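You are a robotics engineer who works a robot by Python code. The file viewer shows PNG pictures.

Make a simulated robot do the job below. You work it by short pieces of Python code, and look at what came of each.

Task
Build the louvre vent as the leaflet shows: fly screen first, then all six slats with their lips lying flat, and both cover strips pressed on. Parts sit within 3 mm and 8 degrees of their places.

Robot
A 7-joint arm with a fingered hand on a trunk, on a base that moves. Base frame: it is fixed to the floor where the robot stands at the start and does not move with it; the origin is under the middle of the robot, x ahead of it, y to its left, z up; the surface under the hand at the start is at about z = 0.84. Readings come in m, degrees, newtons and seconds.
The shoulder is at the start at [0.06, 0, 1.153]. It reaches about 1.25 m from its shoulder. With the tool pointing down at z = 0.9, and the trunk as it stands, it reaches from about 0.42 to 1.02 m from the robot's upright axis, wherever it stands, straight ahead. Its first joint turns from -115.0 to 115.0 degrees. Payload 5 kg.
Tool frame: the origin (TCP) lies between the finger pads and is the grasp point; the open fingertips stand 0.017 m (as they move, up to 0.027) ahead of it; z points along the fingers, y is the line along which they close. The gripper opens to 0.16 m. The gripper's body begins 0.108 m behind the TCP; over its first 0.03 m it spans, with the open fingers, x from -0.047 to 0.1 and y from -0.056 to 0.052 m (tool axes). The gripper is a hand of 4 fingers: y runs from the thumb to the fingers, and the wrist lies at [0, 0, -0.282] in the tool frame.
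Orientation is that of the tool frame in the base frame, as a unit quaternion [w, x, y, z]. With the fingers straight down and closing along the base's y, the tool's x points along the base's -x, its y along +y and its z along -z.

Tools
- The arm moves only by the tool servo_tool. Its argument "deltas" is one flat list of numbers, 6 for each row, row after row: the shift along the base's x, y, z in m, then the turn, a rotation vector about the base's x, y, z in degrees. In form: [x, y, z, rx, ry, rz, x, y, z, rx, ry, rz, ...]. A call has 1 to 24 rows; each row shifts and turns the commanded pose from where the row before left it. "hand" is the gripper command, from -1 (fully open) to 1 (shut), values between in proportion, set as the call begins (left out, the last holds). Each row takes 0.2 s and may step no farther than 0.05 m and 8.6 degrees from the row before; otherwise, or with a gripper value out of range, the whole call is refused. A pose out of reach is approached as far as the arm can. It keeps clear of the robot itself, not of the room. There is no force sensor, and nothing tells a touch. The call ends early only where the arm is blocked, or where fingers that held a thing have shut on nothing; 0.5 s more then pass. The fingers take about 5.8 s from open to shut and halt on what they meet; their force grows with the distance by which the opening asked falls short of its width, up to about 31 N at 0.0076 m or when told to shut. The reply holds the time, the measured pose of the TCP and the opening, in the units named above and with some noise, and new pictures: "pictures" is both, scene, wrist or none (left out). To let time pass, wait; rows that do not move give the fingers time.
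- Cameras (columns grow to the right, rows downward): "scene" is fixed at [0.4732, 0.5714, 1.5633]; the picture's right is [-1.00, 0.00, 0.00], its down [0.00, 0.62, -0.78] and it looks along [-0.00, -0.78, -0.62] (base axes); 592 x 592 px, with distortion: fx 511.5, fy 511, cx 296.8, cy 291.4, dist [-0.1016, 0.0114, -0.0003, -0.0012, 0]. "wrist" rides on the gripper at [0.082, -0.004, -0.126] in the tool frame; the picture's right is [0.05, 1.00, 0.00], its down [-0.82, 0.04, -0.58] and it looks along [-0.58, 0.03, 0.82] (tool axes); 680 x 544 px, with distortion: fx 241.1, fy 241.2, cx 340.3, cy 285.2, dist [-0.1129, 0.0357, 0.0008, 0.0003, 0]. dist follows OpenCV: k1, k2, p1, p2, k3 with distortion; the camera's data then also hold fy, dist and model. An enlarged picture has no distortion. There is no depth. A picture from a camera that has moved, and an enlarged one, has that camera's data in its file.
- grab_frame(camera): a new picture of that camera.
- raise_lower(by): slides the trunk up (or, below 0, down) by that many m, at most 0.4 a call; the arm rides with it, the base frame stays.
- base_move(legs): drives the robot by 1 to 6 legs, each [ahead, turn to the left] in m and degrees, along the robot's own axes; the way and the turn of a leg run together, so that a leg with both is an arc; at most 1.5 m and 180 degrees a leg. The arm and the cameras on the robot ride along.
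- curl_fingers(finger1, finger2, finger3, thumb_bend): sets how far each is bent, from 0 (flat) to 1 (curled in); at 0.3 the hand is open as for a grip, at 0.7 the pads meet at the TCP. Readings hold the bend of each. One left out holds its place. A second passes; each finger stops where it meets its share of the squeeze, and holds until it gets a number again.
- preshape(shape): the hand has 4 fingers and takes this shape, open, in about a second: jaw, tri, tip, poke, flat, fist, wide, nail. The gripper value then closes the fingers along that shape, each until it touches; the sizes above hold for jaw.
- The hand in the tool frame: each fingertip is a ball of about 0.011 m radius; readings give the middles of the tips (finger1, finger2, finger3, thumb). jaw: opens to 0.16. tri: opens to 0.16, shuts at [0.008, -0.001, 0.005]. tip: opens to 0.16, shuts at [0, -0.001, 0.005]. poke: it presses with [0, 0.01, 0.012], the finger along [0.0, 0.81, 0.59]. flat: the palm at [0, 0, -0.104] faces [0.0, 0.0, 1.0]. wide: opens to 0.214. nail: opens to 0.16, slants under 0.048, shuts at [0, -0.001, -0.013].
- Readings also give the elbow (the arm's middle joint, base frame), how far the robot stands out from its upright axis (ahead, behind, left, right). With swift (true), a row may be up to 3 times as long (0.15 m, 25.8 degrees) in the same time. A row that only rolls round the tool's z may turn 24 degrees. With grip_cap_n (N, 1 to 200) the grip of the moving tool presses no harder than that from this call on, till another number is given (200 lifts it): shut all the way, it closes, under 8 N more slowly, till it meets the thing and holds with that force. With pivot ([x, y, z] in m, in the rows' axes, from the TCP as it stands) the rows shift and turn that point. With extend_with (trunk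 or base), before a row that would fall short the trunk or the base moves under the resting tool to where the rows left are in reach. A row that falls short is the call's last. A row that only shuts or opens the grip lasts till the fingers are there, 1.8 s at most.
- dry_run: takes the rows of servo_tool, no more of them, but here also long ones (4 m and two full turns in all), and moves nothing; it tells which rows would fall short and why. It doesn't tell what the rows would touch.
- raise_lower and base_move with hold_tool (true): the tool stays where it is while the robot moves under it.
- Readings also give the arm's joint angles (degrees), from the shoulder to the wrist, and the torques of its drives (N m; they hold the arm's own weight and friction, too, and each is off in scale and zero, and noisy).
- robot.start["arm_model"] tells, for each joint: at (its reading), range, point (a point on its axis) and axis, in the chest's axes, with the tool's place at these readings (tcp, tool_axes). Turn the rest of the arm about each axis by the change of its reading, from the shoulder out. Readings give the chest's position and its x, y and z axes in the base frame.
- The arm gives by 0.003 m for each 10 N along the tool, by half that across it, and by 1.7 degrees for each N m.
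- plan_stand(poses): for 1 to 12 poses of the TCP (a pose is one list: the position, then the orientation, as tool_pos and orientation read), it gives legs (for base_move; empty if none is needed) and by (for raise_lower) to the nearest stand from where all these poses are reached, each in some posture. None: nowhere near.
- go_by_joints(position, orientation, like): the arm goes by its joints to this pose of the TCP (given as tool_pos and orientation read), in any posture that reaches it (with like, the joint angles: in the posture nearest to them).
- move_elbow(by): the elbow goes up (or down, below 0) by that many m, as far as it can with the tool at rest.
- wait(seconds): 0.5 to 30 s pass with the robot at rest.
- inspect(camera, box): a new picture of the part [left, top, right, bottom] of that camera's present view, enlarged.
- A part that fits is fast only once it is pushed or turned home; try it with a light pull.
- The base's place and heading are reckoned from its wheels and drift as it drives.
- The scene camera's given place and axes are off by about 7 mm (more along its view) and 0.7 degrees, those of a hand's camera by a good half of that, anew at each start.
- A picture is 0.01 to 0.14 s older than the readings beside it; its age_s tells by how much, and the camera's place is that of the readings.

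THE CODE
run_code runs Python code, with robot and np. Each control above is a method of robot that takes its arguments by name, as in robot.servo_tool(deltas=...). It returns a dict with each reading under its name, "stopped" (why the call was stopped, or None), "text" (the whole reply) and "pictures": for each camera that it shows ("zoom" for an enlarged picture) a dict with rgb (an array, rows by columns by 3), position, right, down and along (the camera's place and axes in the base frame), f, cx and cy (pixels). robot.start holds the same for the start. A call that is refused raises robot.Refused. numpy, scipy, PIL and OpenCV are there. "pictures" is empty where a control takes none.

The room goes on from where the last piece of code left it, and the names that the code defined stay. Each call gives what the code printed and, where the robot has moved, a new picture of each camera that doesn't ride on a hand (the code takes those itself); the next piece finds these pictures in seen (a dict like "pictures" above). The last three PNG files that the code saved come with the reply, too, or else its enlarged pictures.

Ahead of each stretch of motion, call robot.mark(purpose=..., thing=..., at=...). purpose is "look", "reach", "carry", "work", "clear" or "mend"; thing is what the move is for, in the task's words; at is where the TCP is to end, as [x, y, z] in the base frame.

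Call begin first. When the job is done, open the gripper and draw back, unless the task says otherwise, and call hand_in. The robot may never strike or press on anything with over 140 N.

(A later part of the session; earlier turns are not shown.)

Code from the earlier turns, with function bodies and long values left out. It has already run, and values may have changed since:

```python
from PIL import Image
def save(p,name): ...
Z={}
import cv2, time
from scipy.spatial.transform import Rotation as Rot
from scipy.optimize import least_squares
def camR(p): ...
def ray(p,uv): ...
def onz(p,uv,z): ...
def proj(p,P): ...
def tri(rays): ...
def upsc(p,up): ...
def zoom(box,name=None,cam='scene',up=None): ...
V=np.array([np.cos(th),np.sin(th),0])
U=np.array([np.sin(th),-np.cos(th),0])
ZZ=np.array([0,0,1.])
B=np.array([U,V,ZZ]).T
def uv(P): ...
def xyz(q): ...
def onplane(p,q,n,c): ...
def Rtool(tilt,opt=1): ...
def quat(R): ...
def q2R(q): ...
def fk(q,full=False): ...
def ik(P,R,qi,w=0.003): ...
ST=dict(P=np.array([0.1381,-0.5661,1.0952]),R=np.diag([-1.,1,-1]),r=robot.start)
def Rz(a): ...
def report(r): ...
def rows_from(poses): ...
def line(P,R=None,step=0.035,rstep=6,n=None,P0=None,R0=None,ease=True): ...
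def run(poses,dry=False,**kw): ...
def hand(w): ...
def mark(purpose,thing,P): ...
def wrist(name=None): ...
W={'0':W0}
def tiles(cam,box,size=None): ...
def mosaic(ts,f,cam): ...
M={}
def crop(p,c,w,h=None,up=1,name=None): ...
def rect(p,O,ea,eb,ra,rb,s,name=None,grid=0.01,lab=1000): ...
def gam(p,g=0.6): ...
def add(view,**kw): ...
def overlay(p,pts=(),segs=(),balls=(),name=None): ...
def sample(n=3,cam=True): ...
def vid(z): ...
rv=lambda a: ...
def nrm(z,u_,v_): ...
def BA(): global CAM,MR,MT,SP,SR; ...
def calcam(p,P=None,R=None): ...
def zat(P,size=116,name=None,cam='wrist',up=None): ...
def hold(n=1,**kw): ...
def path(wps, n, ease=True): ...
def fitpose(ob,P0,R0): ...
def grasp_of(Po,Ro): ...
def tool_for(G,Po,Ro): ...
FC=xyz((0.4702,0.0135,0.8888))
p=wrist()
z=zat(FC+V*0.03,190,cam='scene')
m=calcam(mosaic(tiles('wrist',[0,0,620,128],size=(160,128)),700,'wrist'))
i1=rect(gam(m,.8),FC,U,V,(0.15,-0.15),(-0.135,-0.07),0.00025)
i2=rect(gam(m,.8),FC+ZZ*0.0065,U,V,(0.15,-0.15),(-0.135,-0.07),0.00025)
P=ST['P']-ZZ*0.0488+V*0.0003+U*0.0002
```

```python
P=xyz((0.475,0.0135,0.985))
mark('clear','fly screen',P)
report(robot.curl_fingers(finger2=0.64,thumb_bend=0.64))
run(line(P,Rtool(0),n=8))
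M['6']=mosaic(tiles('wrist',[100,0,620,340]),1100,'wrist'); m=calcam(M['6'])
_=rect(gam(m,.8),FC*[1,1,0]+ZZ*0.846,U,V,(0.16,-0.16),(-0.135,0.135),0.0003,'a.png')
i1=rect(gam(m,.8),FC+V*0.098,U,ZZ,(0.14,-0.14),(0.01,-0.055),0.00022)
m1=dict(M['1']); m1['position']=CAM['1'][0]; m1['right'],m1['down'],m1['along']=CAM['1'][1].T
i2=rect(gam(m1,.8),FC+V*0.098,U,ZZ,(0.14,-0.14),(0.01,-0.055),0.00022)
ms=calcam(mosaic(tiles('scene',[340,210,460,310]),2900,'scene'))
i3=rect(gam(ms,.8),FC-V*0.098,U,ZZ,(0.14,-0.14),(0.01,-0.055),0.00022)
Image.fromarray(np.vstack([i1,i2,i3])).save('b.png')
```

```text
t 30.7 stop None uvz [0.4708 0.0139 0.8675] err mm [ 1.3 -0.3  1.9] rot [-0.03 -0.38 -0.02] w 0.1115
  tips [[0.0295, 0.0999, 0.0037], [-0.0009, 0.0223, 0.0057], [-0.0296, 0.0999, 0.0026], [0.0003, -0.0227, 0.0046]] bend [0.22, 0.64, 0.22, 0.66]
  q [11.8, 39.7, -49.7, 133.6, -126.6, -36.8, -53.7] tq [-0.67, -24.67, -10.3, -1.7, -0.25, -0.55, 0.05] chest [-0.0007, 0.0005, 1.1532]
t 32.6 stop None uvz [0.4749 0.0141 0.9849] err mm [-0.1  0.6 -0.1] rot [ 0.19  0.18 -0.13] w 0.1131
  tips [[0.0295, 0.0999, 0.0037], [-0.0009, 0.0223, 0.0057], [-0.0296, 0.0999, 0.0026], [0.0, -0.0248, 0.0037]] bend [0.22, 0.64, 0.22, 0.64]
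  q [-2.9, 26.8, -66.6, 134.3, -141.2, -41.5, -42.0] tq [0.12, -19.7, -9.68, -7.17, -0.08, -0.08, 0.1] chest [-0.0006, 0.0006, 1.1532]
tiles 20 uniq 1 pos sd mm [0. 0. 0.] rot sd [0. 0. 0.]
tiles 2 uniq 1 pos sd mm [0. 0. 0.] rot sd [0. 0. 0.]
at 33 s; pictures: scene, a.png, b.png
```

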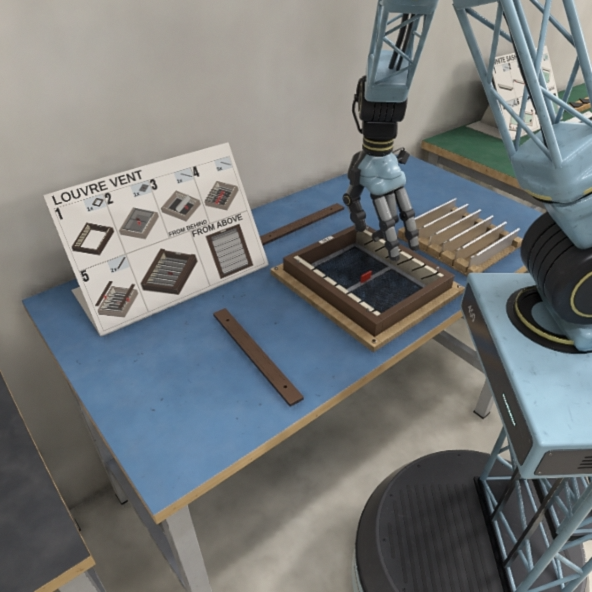

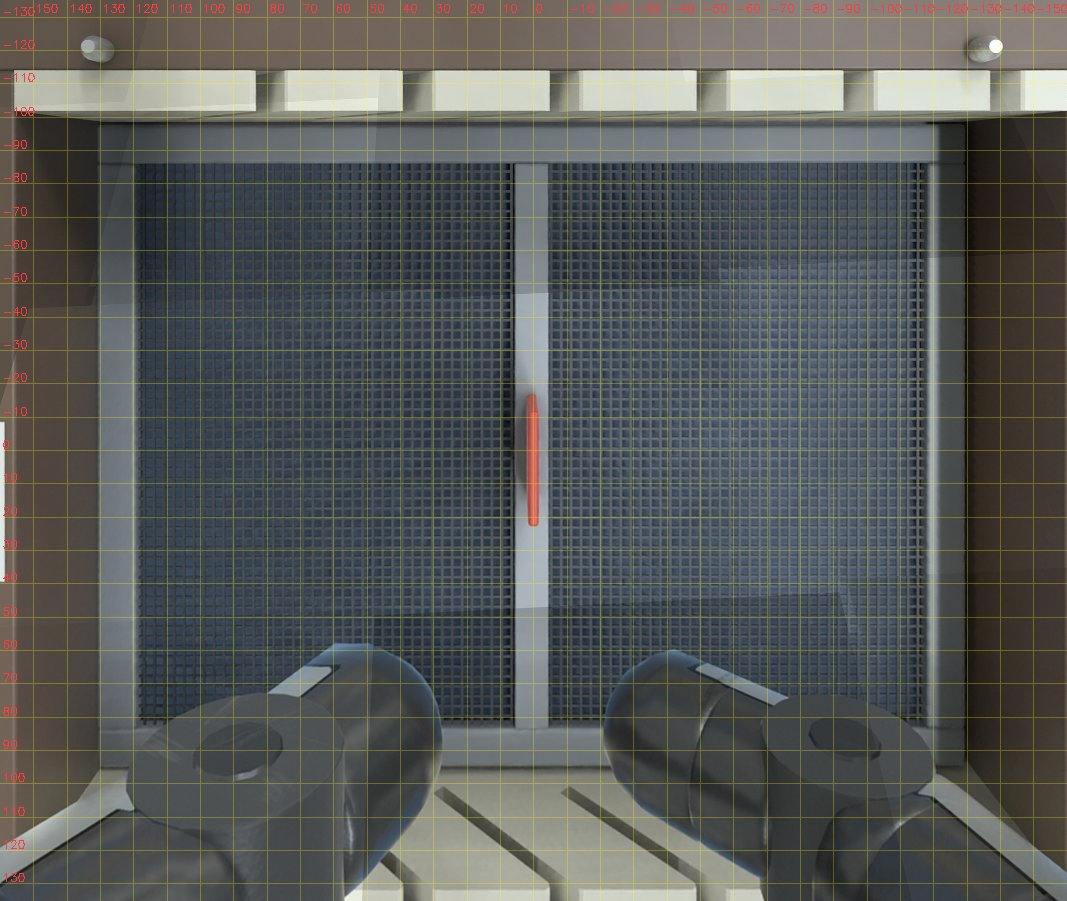

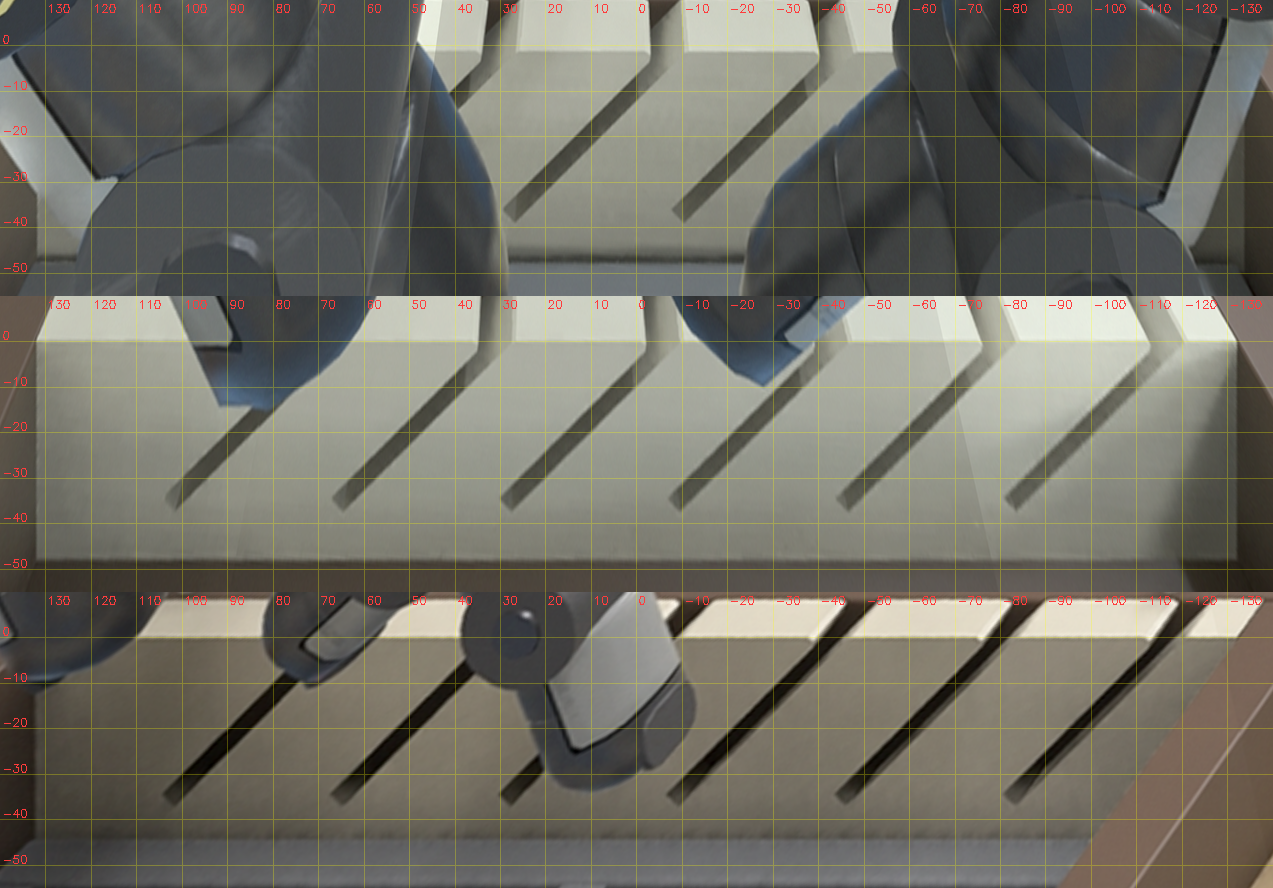

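```python
def setcam(p,c):
    q=dict(p); q['position']=c[0]; q['right'],q['down'],q['along']=c[1].T; return q
msr=calcam(mosaic(tiles('scene',[392,190,532,290]),3000,'scene'))
sD=setcam(Z['sD'],CAM['S'])
i1=rect(sD,V*-0.1995,U,ZZ,(0.43,0.31),(0.905,0.835),0.0002,grid=0.005)
w2=setcam(Z['w2'],CAM['0']); w1=setcam(Z['w1'],CAM['0'])
print(uv(onz(w2,(884,153),0.8912)),uv(onz(w2,(899,208),0.8912)),uv(onz(w2,(913,200),0.8912)),uv(onz(w1,(507,269),0.8912)))
i2=rect(sD,V*-0.2115,U,ZZ,(0.43,0.31),(0.905,0.835),0.0002,grid=0.005)
i3=rect(w2,ZZ*0.8912,U,V,(0.51,0.39),(-0.25,-0.18),0.0002,grid=0.005)
i4=rect(w2,ZZ*0.897,U,V,(0.51,0.39),(-0.25,-0.18),0.0002,grid=0.005)
Image.fromarray(np.vstack([np.hstack([i1[:350,:600],i2[:350,:600]]),np.hstack([i3[:350,:600],i4[:350,:600]])])).save('a.png')
i2=rect(sD,V*-0.2115,U,ZZ,(0.35,0.32),(0.905,0.88),0.00005,grid=0.002)
i5=rect(w2,V*-0.2115,U,ZZ,(0.35,0.32),(0.905,0.88),0.00005,grid=0.002)
Image.fromarray(np.hstack([i2,i5])).save('b.png')
m=gam(calcam(M['6'])); 
_=rect(gam(calcam(wrist())),ST['P']+ST['R'][:,0]*0.0415,ST['R'][:,1],ST['R'][:,2],(-.0,.14),(-.125,.03),0.0002,'c.png')
```

```text
tiles 2 uniq 1 pos sd mm [0. 0. 0.] rot sd [0. 0. 0.]
[ 0.3399 -0.2117  0.8912] [ 0.3404 -0.1995  0.8912] [ 0.3375 -0.1991  0.8912] [ 0.4599 -0.4015  0.8912]
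at 33 s; pictures: a.png, b.png, c.png
```

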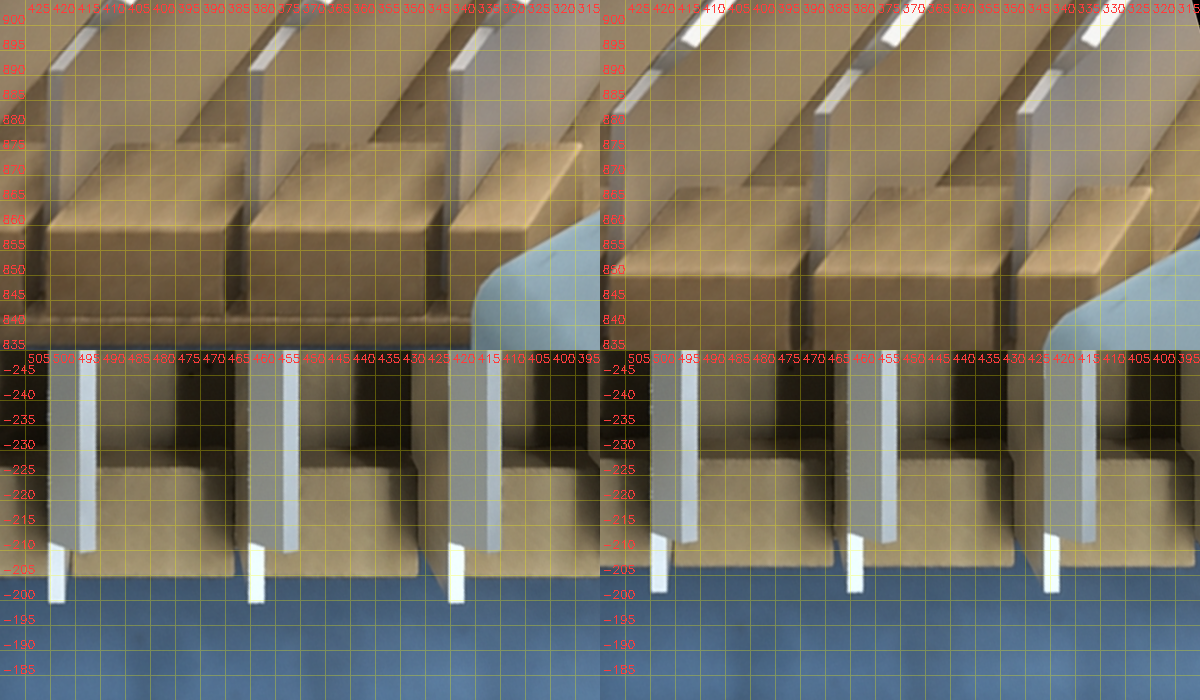

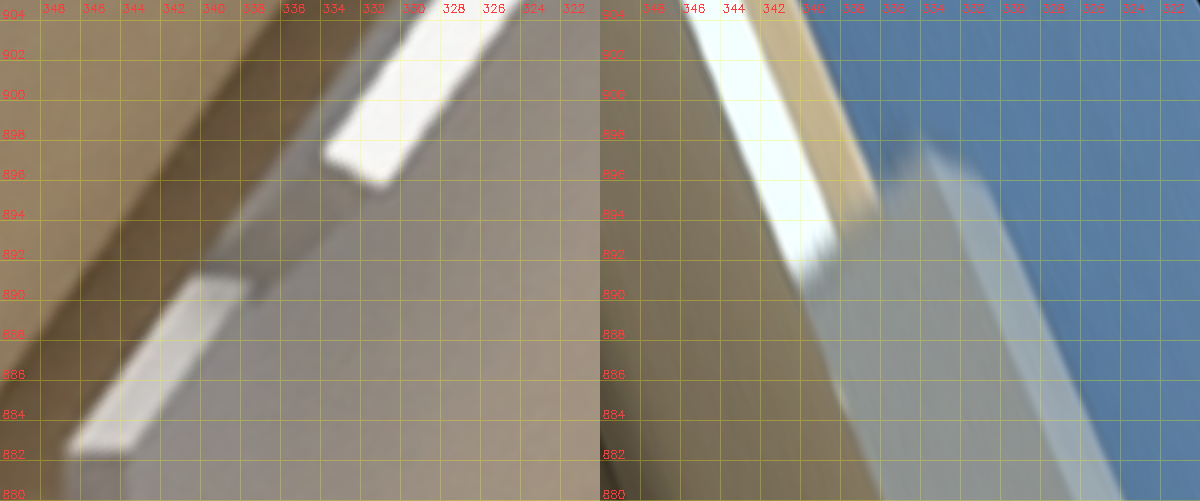

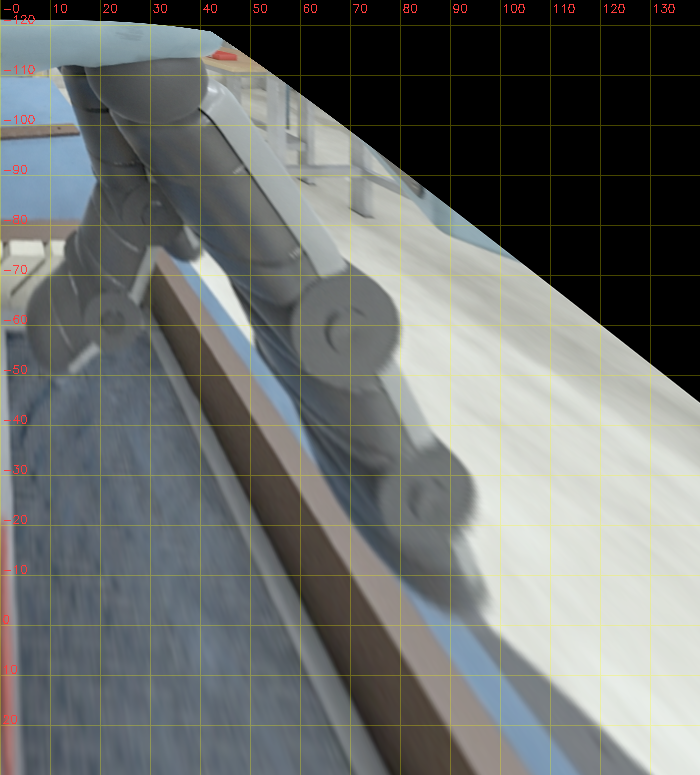

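```python
mark('reach','slat 1',xyz((0.5392,-0.3064,0.888)))
report(robot.preshape(shape='jaw'))
run(line(xyz((0.536,-0.3064,0.975)),Rtool(-5),n=14),hand=hand(0.015))
W['7']=wrist('a.png')
z=calcam(zoom([440,0,680,230],'b.png',cam='wrist'))
_=overlay(z,segs=[(np.array([-0.38+0.35*np.cos(t),0.35*np.sin(t),h]),np.array([-0.38+0.35*np.cos(t+.2),0.35*np.sin(t+.2),h])) for t in np.arange(0,6.3,.2) for h in (0,0.3)],name='b.png')
```

```text
t 33.5 stop None uvz [0.4751 0.0138 0.9846] err mm [ 0.1  0.3 -0.4] rot [ 0.19  0.18 -0.13] w 0.1592
  tips [[0.0299, 0.0901, 0.0049], [0.0005, 0.0826, 0.0085], [-0.0299, 0.0902, 0.0056], [0.0002, -0.0889, 0.006]] bend [0.3, 0.34, 0.3, 0.31]
  q [-2.8, 26.9, -66.5, 134.3, -141.2, -41.5, -42.0] tq [-0.52, -19.8, -10.18, -6.87, -0.02, 0.03, 0.04] chest [-0.0006, 0.0005, 1.1532]
t 36.8 stop None uvz [ 0.5367 -0.3075  0.9734] err mm [ 0.7 -1.1 -1.6] rot [0.03 0.11 0.17] w 0.0149
  tips [[0.0301, 0.0145, 0.0052], [-0.0003, 0.0152, 0.0051], [-0.0302, 0.0127, 0.0051], [0.0005, -0.0147, 0.0009]] bend [0.69, 0.69, 0.69, 0.67]
  q [43.2, 43.8, -56.7, 107.3, -140.6, -56.6, -67.7] tq [-0.67, -32.55, -16.26, -7.36, 0.01, -0.13, -0.17] chest [-0.0008, 0.0003, 1.1532]
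at 37 s; pictures: scene, a.png, b.png
```

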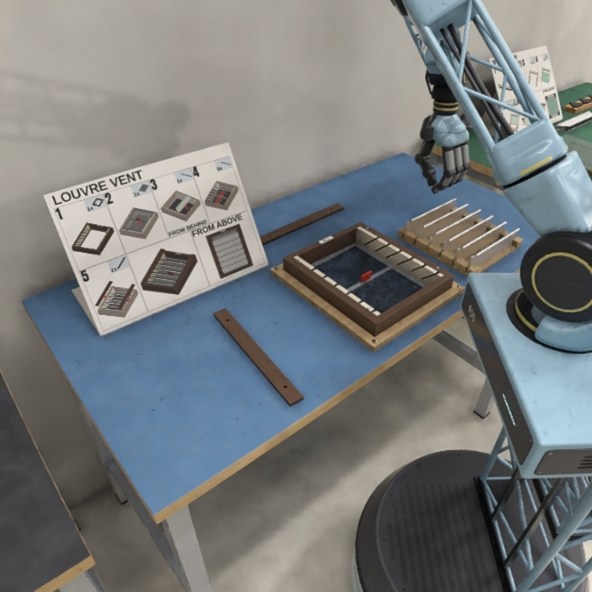

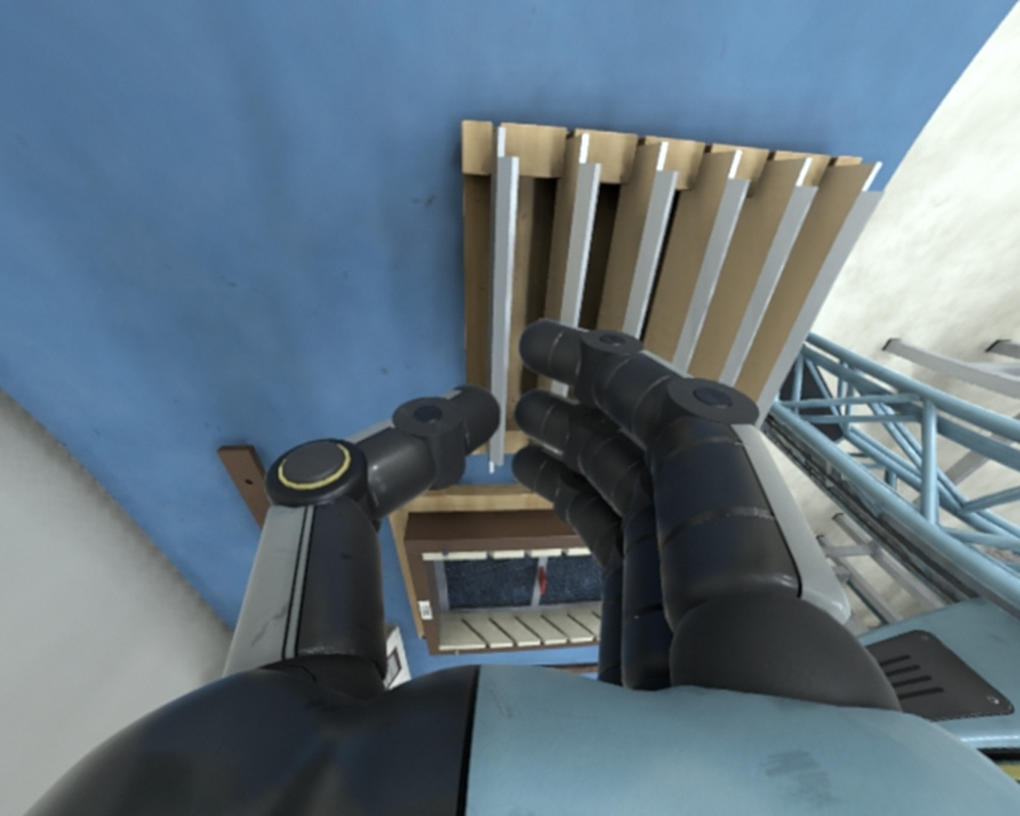

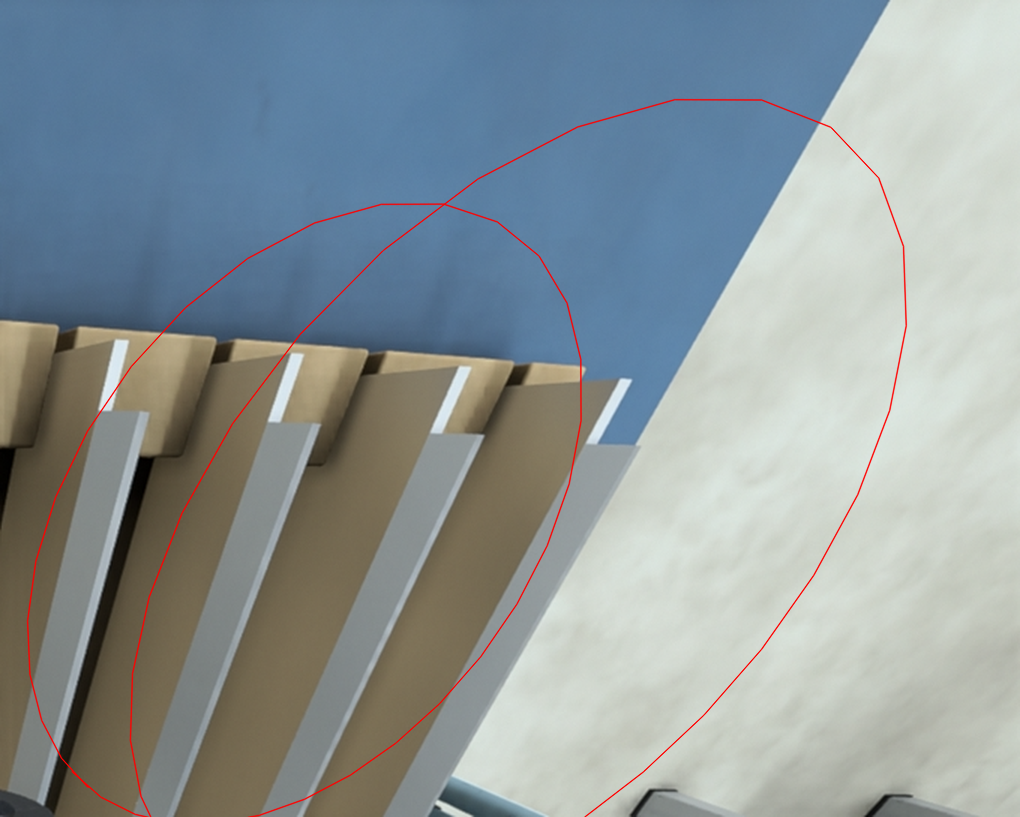

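```python
M['7']=mosaic(tiles('wrist',[260,60,600,450]),1200,'wrist')
RC=xyz((0.4388,-0.3064,0.8912))
i1=rect(calcam(M['7']),RC,U,V,(0.12,-0.12),(-0.12,0.12),0.0004)
mark('reach','slat 1',xyz((0.5392,-0.3064,0.888)))
r=robot.base_move(legs=[[-0.38,0]],hold_tool=True); report(r); print(r['text'])
W['8']=wrist('b.png')
Image.fromarray(i1).save('a.png')
```

```text
tiles 20 uniq 1 pos sd mm [0. 0. 0.] rot sd [0. 0. 0.]
t 44.9 stop None uvz [ 0.5391 -0.3014  0.9744] err mm [ 3.1  5.  -0.6] rot [-0.15  0.3   0.17] w 0.015
  tips [[0.0295, 0.0175, 0.0061], [-0.0003, 0.0178, 0.0062], [-0.0302, 0.0182, 0.0072], [-0.0003, -0.0202, 0.0042]] bend [0.66, 0.66, 0.66, 0.66]
  q [23.6, 54.7, -53.4, 83.2, -137.2, -69.6, -33.3] tq [-0.35, -41.27, -18.83, -6.86, -0.18, -0.3, 0.08] chest [-0.3747, 0.0001, 1.1531]
t: 44.9
tool_pos: [0.113, -0.6072, 0.9744]
orientation: [-0.017, -0.341, 0.939, 0.043]
width: 0.015
shape: jaw
bend: [0.66, 0.66, 0.66, 0.66]
fingertips: [[0.0295, 0.0175, 0.0061], [-0.0003, 0.0178, 0.0062], [-0.0302, 0.0182, 0.0072], [-0.0003, -0.0202, 0.0042]]
joint angles: [23.6, 54.7, -53.4, 83.2, -137.2, -69.6, -33.3]
joint torques: [-0.35, -41.27, -18.83, -6.86, -0.18, -0.3, 0.08]
elbow: [0.0587, -0.2021, 1.4206]
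trunk travel left (down, up): [-0.507, 0.483]
robot x, y, heading: [-0.3756, 0.002, -0.0]
stands out: [0.557, 0.31, 0.35, 0.699]
chest position: [-0.3747, 0.0001, 1.1531]
chest axes: [[1.0, 0.001, -0.0002], [-0.001, 1.0, 0.0003], [0.0002, -0.0003, 1.0]]
at 45 s; pictures: scene, b.png, a.png
```

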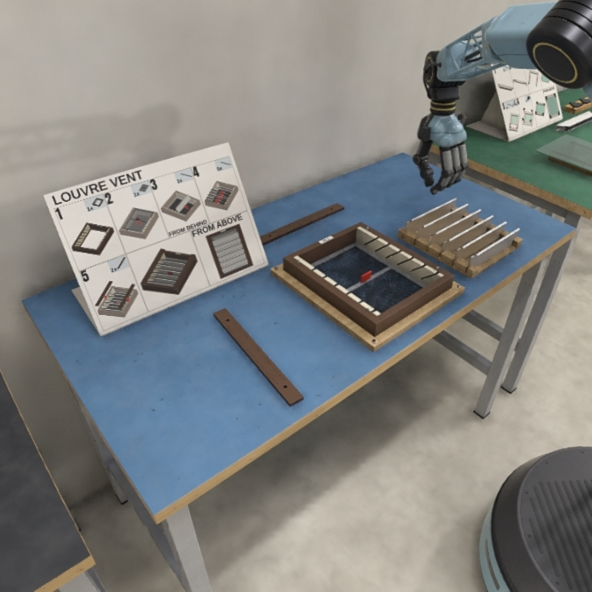

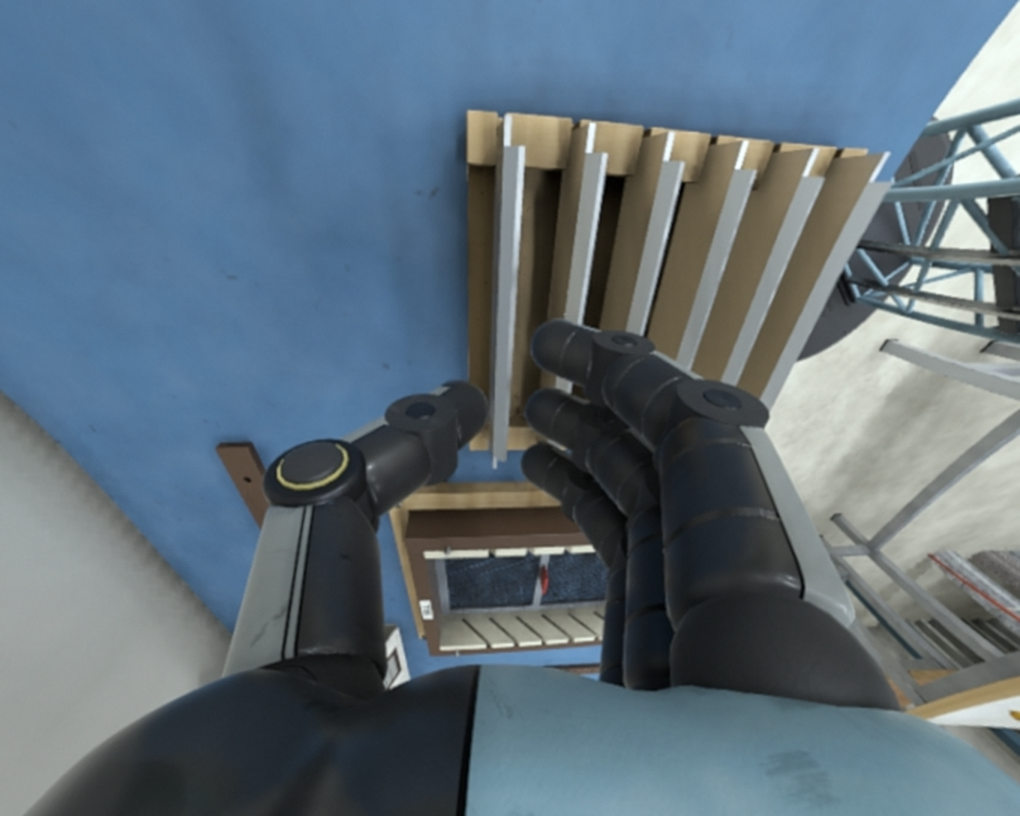

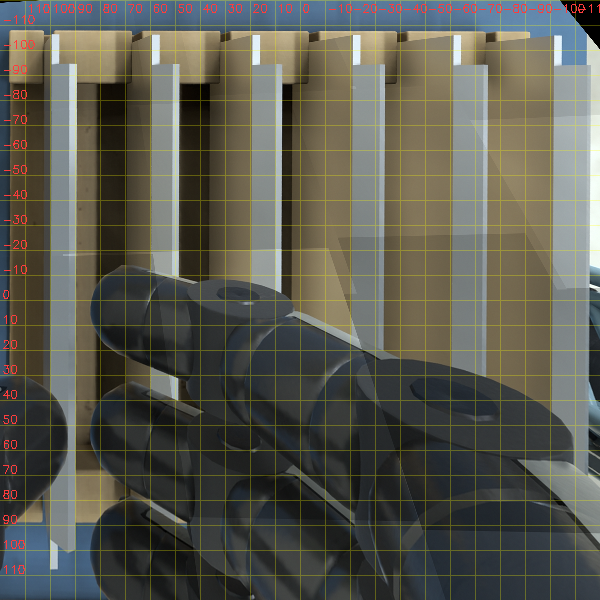

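```python
ST['P']=np.array(ST['r']['tool_pos']); ST['R']=q2R(ST['r']['orientation'])
def handcaps():
    t=np.array(ST['r']['fingertips']); caps=[]
    for i in range(3):
        x,y,z=t[i]; f=(y-0.008)/0.0145
        j1=np.array([x,0.0265+0.011*f,-0.013-0.003*f]); j2=np.array([x,0.044+0.008*f,-0.0485-0.003*f]); j3=np.array([x,0.03,-0.105])
        caps+=[(t[i],j1,0.0115),(j1,j2,0.0135),(j2,j3,0.0145)]
    x,y,z=t[3]; f=(-y-0.0128)/0.0184
    j1=np.array([0,-0.0245-0.0165*f,-0.0155-0.003*f]); j2=np.array([0,-0.05-0.012*f,-0.048-0.006*f]); j3=np.array([0,-0.035,-0.11])
    return caps+[(t[3],j1,0.0135),(j1,j2,0.017),(j2,j3,0.018)]
def occluded(o,Ps,caps,infl=0.002):
    occ=np.zeros(len(Ps),bool); D=Ps-o; L=np.linalg.norm(D,axis=1); D=D/L[:,None]
    for a,b,r in caps:
        for s in np.linspace(0,1,7):
            c=ST['P']+ST['R']@(a+(b-a)*s)-o; t=D@c
            occ|=(np.linalg.norm(c-D*t[:,None],axis=1)<r+infl)&(t<L+r)
    return occ
def edgefit(pics,segs,P0,R0,sched=(0.003,0.0015,0.0008,0.0005),prior=(0.005,0.05),ds=0.002,occ=None,thr=2.0,verbose=True):
    Lp=[];Lt=[];pol=[];sid=[];wt=[]
    for i,s in enumerate(segs):
        a,b=np.array(s[0],float),np.array(s[1],float); l=np.linalg.norm(b-a); n=int(np.clip(l/ds,3,25))
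        for t in (np.arange(n)+.5)/n:
            t=0.5+(t-0.5)*max(0.5,1-0.0016/l)
            Lp.append(a+(b-a)*t); Lt.append((b-a)/l); pol.append(np.array(s[2],float) if len(s)>2 and s[2] is not None else np.zeros(3)); sid.append(i)
    Lp,Lt,pol,sid=map(np.array,(Lp,Lt,pol,sid)); x=np.zeros(6)
    ims=[cv2.GaussianBlur(np.sqrt(p['rgb'].astype(np.float32)*255),(0,0),1.0) for p in pics]
    pr=np.r_[np.ones(3)*prior[0],np.ones(3)*prior[1]]
    for rg in sched:
        R=rv(x[3:])@R0; X=P0+x[:3]+Lp@R.T; ms_=[]
        for p,im in zip(pics,ims):
            ok=~occluded(p['position'],X,handcaps())
            if occ: ok&=~occ(p['position'],X)
            q=proj(p,X); t=proj(p,X+Lt@R.T*1e-4)-q; t/=np.linalg.norm(t,axis=1)[:,None]; nn=np.stack([-t[:,1],t[:,0]],1)
            sg=np.sign(np.round(((proj(p,X+pol@R.T*1e-3)-q)*nn).sum(1),6)); dep=(X-p['position'])@p['along']
            idx=[];tg=[]
            for i in np.where(ok&(dep>0.02))[0]:
                k=max(3,int(rg*p['f']/dep[i]))+1; ss=np.arange(-k-1,k+2)
                g=q[i]+ss[:,None,None]*nn[i]+np.arange(-2,3)[None,:,None]*t[i]
                if g.min()<2 or g[...,0].max()>im.shape[1]-3 or g[...,1].max()>im.shape[0]-3: continue
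                pf=cv2.remap(im,g[...,0].astype(np.float32),g[...,1].astype(np.float32),cv2.INTER_LINEAR).mean(1)
                if pf.sum(1).min()<5: continue
                gr=(pf[2:]-pf[:-2])/2; mg=np.linalg.norm(gr,axis=1)/1.73 if sg[i]==0 else gr.mean(1)*sg[i]
                pk=np.where((mg[1:-1]>=mg[:-2])&(mg[1:-1]>mg[2:])&(mg[1:-1]>thr))[0]+1
                if len(pk)==0: continue
                j=pk[np.argmax(np.sqrt(mg[pk])*np.exp(-0.5*((pk-k)/(0.7*k))**2))]
                off=j-k+0.5*(mg[j-1]-mg[j+1])/(mg[j-1]-2*mg[j]+mg[j+1]); idx.append(i); tg.append(q[i]+off*nn[i])
            if idx: idx=np.array(idx); ms_.append((p,idx,np.array(tg),nn[idx],dep[idx]/p['f']*1000*(0.4 if p.get('cam')=='scene' else 1)))
        def f(x):
            X=P0+x[:3]+Lp@(rv(x[3:])@R0).T
            return np.concatenate([((np.atleast_2d(proj(p,X[i]))-tg)*n_).sum(1)*s_ for p,i,tg,n_,s_ in ms_]+[x/pr*0.1])
        s=least_squares(f,x,loss='cauchy',f_scale=max(0.1,rg*200),x_scale=0.001); x=s.x
    e=s.fun[:-6]; P,R=P0+x[:3],rv(x[3:])@R0
    if verbose: print('  fit n',len(e),'inl',int((abs(e)<0.25).sum()),'med',round(float(np.median(abs(e))),3),'d mm(uvz)',np.round(uv(x[:3])*1000,2),'rot',np.round(uv(np.degrees(x[3:])),2))
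    return P,R
def wsegs(segs,P,R,col=(255,0,0)): return [(P+R@np.array(s[0]),P+R@np.array(s[1]),col) for s in segs]
mm=lambda *a:np.array(a)/1000
# slat frame: origin top centre of plate, x = back normal, y = length, z = up
def slatsegs(bottom=True):
    S=[(mm(1.5,-95,-.2),mm(1.5,95,-.2)),(mm(-5.1,-95,6.4),mm(-5.1,95,6.4)),(mm(-7.4,-95,4.3),mm(-7.4,95,4.3))]
    for s in (-1,1):
        S+=[(mm(1.5,s*98,0),mm(1.5,s*107,0)),(mm(-1.5,s*107,0),mm(1.5,s*107,0)),(mm(-1.5,s*101,0),mm(-1.5,s*107,0)),(mm(-5.1,s*95,6.4),mm(-7.4,s*95,4.3)),(mm(-5.1,s*95,6.4),mm(0,s*95,1.3))]
    if bottom: S+=[(mm(1.5,-107,-50),mm(1.5,0,-50)),(mm(1.5,0,-50),mm(1.5,107,-50))]
    return S
racksegs=[(a+mm(100-40*k,0,0),b+mm(100-40*k,0,0)) for k in range(6) for a,b in slatsegs(False)]
M['8']=mosaic(tiles('wrist',[260,60,600,450]),1200,'wrist'); m=calcam(M['8'])
P7,R7=edgefit([calcam(M['7'],*M['7']['cmd'])],racksegs,RC-U*0.0015,B)
Pr,Rr=edgefit([m],racksegs,RC-U*0.002,B)
o=dict(m); o['rgb']=overlay(m,segs=wsegs(racksegs,Pr,Rr))
_=rect(o,RC,U,V,(0.125,-0.125),(-0.125,0.125),0.00022,'a.png',grid=0.05)
```

```text
tiles 20 uniq 1 pos sd mm [0. 0. 0.] rot sd [0. 0. 0.]
  fit n 322 inl 247 med 0.075 d mm(uvz) [-0.18  0.84  0.66] rot [ 0.12  0.42 -0.18]
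  fit n 312 inl 260 med 0.051 d mm(uvz) [ 0.52  0.96 -0.05] rot [ 0.04  0.2  -0.14]
at 45 s; pictures: a.png
```

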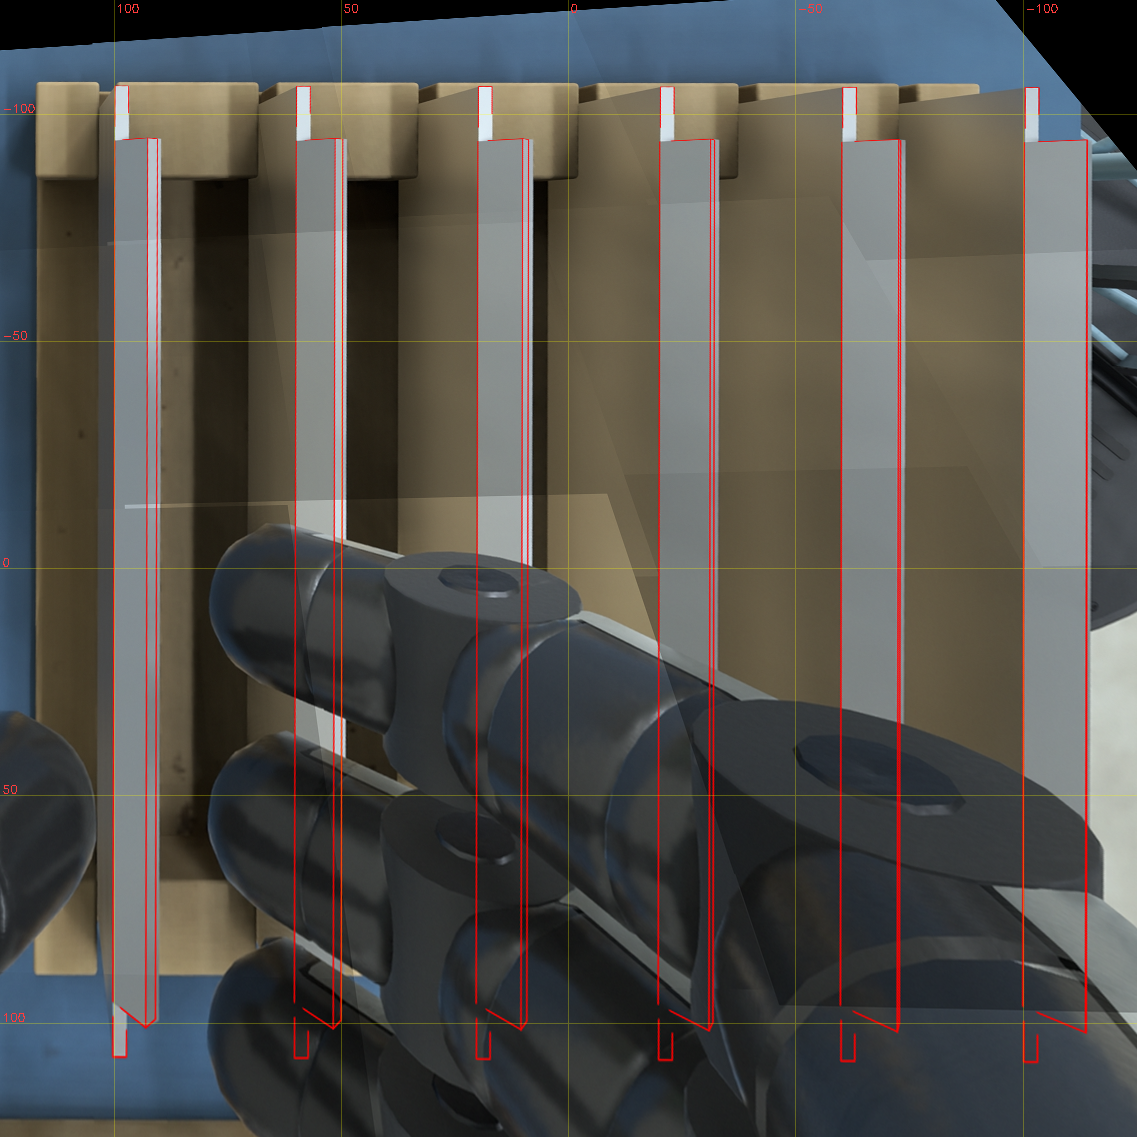

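```python
def slatsegs(bottom=True):
    S=[(mm(1.5,-95,-.2),mm(1.5,95,-.2)),(mm(-5.2,-95,6.4),mm(-5.2,95,6.4)),(mm(-8.1,-95,4.5),mm(-8.1,95,4.5))]
    for s in (-1,1):
        S+=[(mm(1.5,s*98,0),mm(1.5,s*107,0)),(mm(-1.5,s*107,0),mm(1.5,s*107,0)),(mm(-1.5,s*101,0),mm(-1.5,s*107,0)),(mm(-5.2,s*95,6.4),mm(-8.1,s*95,4.5)),(mm(-5.2,s*95,6.4),mm(0,s*95,1.3))]
    if bottom: S+=[(mm(1.5,-107,-50),mm(1.5,0,-50)),(mm(1.5,0,-50),mm(1.5,107,-50))]
    return S
PC=np.array([0,0,0.005])
def pick_poses(Ps,Rs):
    yaw=np.degrees(np.arctan2(Rs[:,0]@V,Rs[:,0]@U)); R=Rz(yaw)@Rtool(-5)
    return [(Ps+U*du+ZZ*h-R@PC,R) for du,h in [(-0.0035,0.022),(-0.0032,0.005),(0.0005,-0.0085)]]
Ps=Pr+Rr@mm(100,0,0); A=pick_poses(Ps,Rr)
mark('reach','slat 1',A[-1][0])
ps=line(*A[0],n=5)+line(*A[1],P0=A[0][0],R0=A[0][1],n=3,ease=False)+line(*A[2],P0=A[1][0],R0=A[1][1],n=3,ease=False)
run(ps)
zat(ST['P'],200,'a.png'); zat(ST['P'],100,'b.png',cam='scene');
```

```text
t 47.5 stop None uvz [ 0.5383 -0.3059  0.8899] err mm [ 0.1 -0.3  2.6] rot [ 0.05  0.22 -0.17] w 0.0149
  tips [[0.0295, 0.0175, 0.0061], [-0.0003, 0.0178, 0.0062], [-0.0301, 0.0179, 0.0063], [-0.0003, -0.0202, 0.0042]] bend [0.67, 0.66, 0.66, 0.66]
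  q [25.3, 59.9, -50.2, 84.6, -133.0, -63.9, -35.5] tq [0.21, -40.1, -17.24, -5.84, -0.21, -0.53, 0.05] chest [-0.3748, 0.0002, 1.1532]
at 48 s; pictures: scene, a.png, b.png
```

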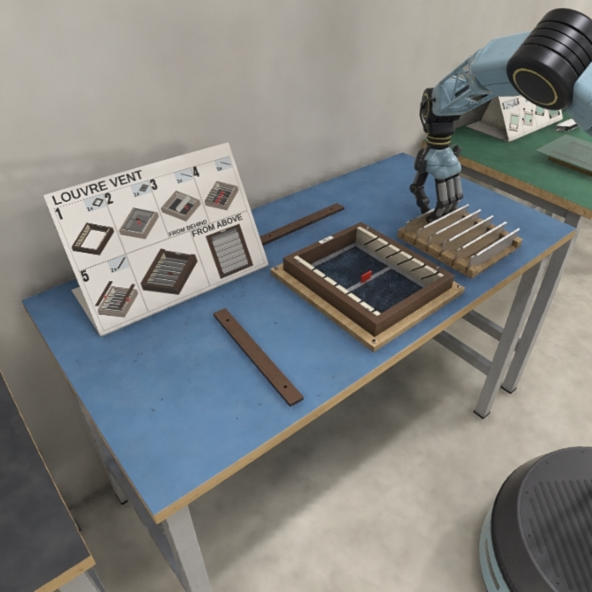

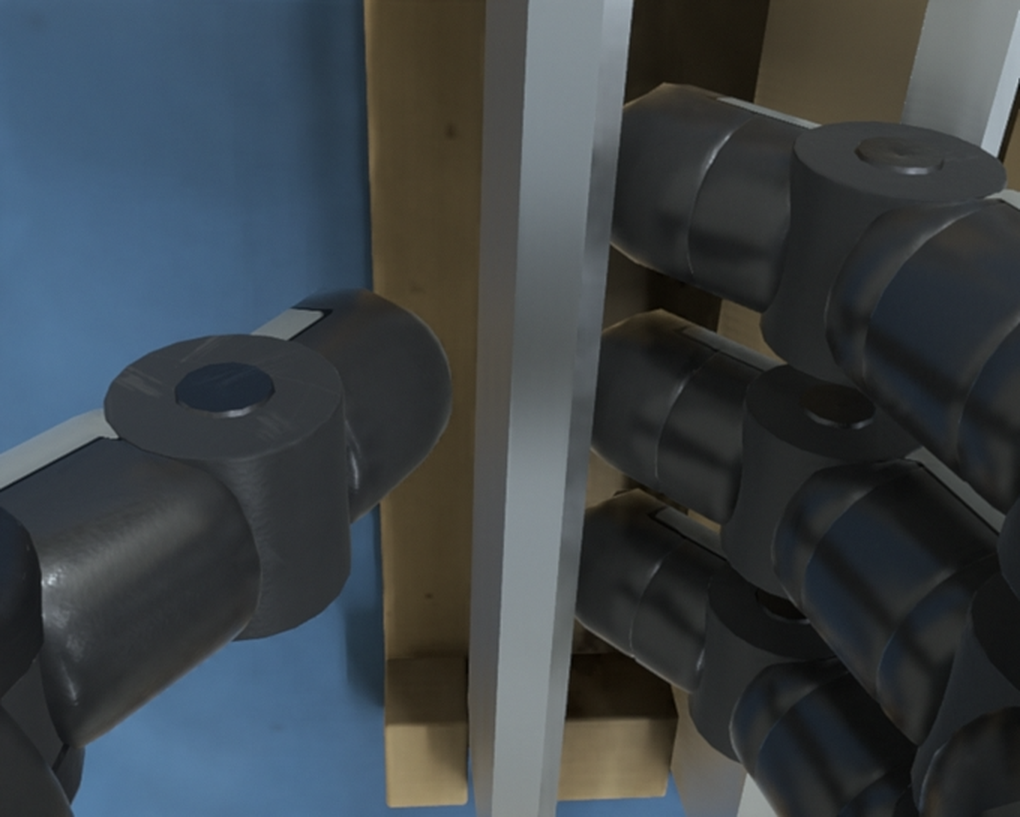

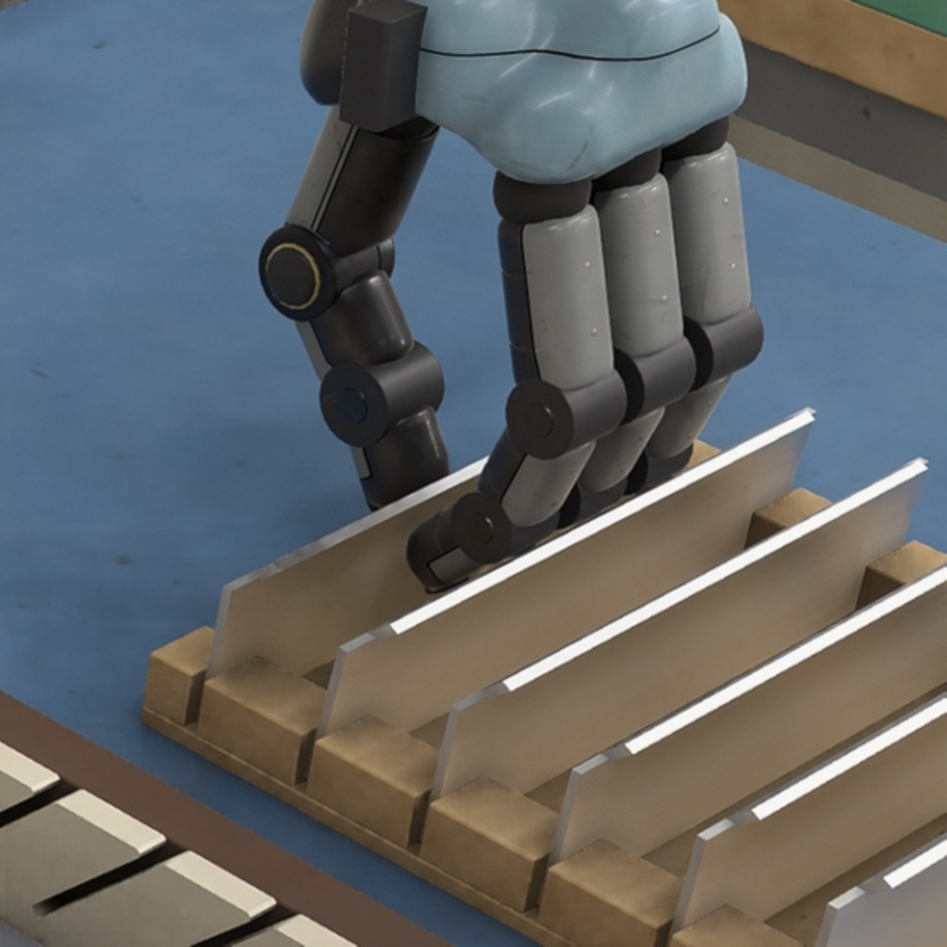

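```python
def strip_pic(box=(290,0,410,400),f=1200): return calcam(mosaic(tiles('wrist',list(box),size=(120,96)),f,'wrist'))
def show(p,segs,name,parts=3,up=1.0):
    im=overlay(gam(p,.8),segs=segs); h=im.shape[0]//parts
    im=np.hstack([im[i*h:(i+1)*h] for i in range(parts)]); I=Image.fromarray(im); I.resize((int(I.width*up),int(I.height*up)),Image.LANCZOS).save(name)
m=strip_pic((290,0,500,380))
P1,R1=edgefit([m],slatsegs(),Ps-ZZ*0.002,Rr)
P2,R2=edgefit([m],slatsegs(),Ps-ZZ*0.002-U*0.04,Rr)
show(m,wsegs(slatsegs(),P1,R1)+wsegs(slatsegs(),P2,R2),'a.png',parts=1,up=0.6)
print(ST['R'].T@(m['Ps'][0]-ST['P']))
```

```text
tiles 10 uniq 1 pos sd mm [0. 0. 0.] rot sd [0. 0. 0.]
  fit n 143 inl 137 med 0.023 d mm(uvz) [-0.14 -0.15  0.26] rot [-0.17 -1.5   0.13]
  fit n 66 inl 66 med 0.026 d mm(uvz) [-1.43 -0.1   0.24] rot [-0.34 -2.13  0.2 ]
[ 0.0823 -0.0037 -0.1258]
at 48 s; pictures: a.png
```

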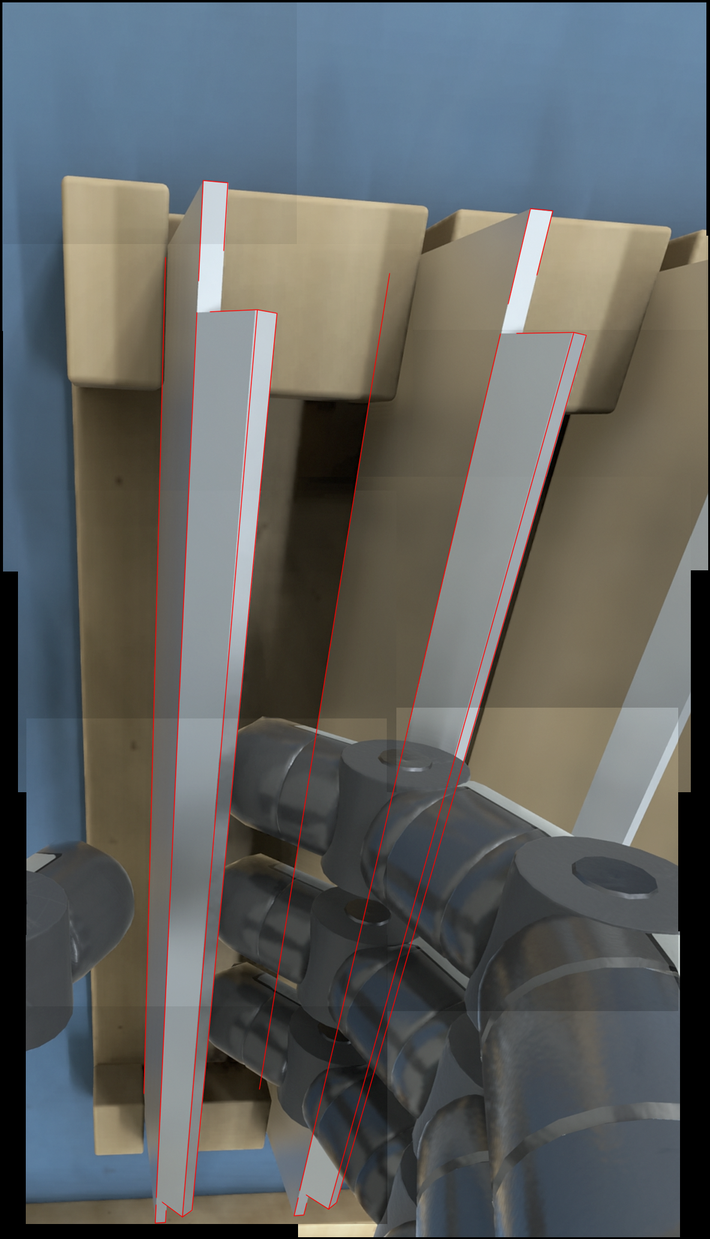

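```python
P=ST['P']-ZZ*0.001
run([(ST['P'],ST['R'])]*2+[(P,ST['R'])]*4,hand=1.0)
m=strip_pic((290,0,410,380)); P1,R1=edgefit([m],slatsegs(),P1+ZZ*0.001,R1)
print('slat in tool',grasp_of(P1,R1)[0],Rot.from_matrix(B.T@R1).as_rotvec(degrees=True))
show(m,wsegs(slatsegs(),P1,R1),'a.png',parts=2,up=0.8)
```

```text
t 49.9 stop None uvz [ 0.5397 -0.3062  0.8872] err mm [ 1.4 -0.5  0.9] rot [ 0.11  0.08 -0.17] w 0.0
  tips [[0.0295, 0.009, 0.0062], [-0.0002, 0.0089, 0.0054], [-0.0291, 0.0095, 0.0053], [0.0003, -0.0109, 0.003]] bend [0.71, 0.71, 0.71, 0.7]
  q [25.4, 60.0, -50.0, 84.7, -132.7, -63.6, -35.7] tq [-0.52, -43.9, -19.2, -6.73, -0.15, -0.11, 0.09] chest [-0.3747, 0.0001, 1.1531]
tiles 5 uniq 1 pos sd mm [0. 0. 0.] rot sd [0. 0. 0.]
  fit n 109 inl 105 med 0.019 d mm(uvz) [0.94 0.27 1.32] rot [-0.4   0.63 -0.09]
slat in tool [-0.0001  0.0006 -0.0051] [-0.5277 -0.6772 -0.0883]
at 50 s; pictures: scene, a.png
```

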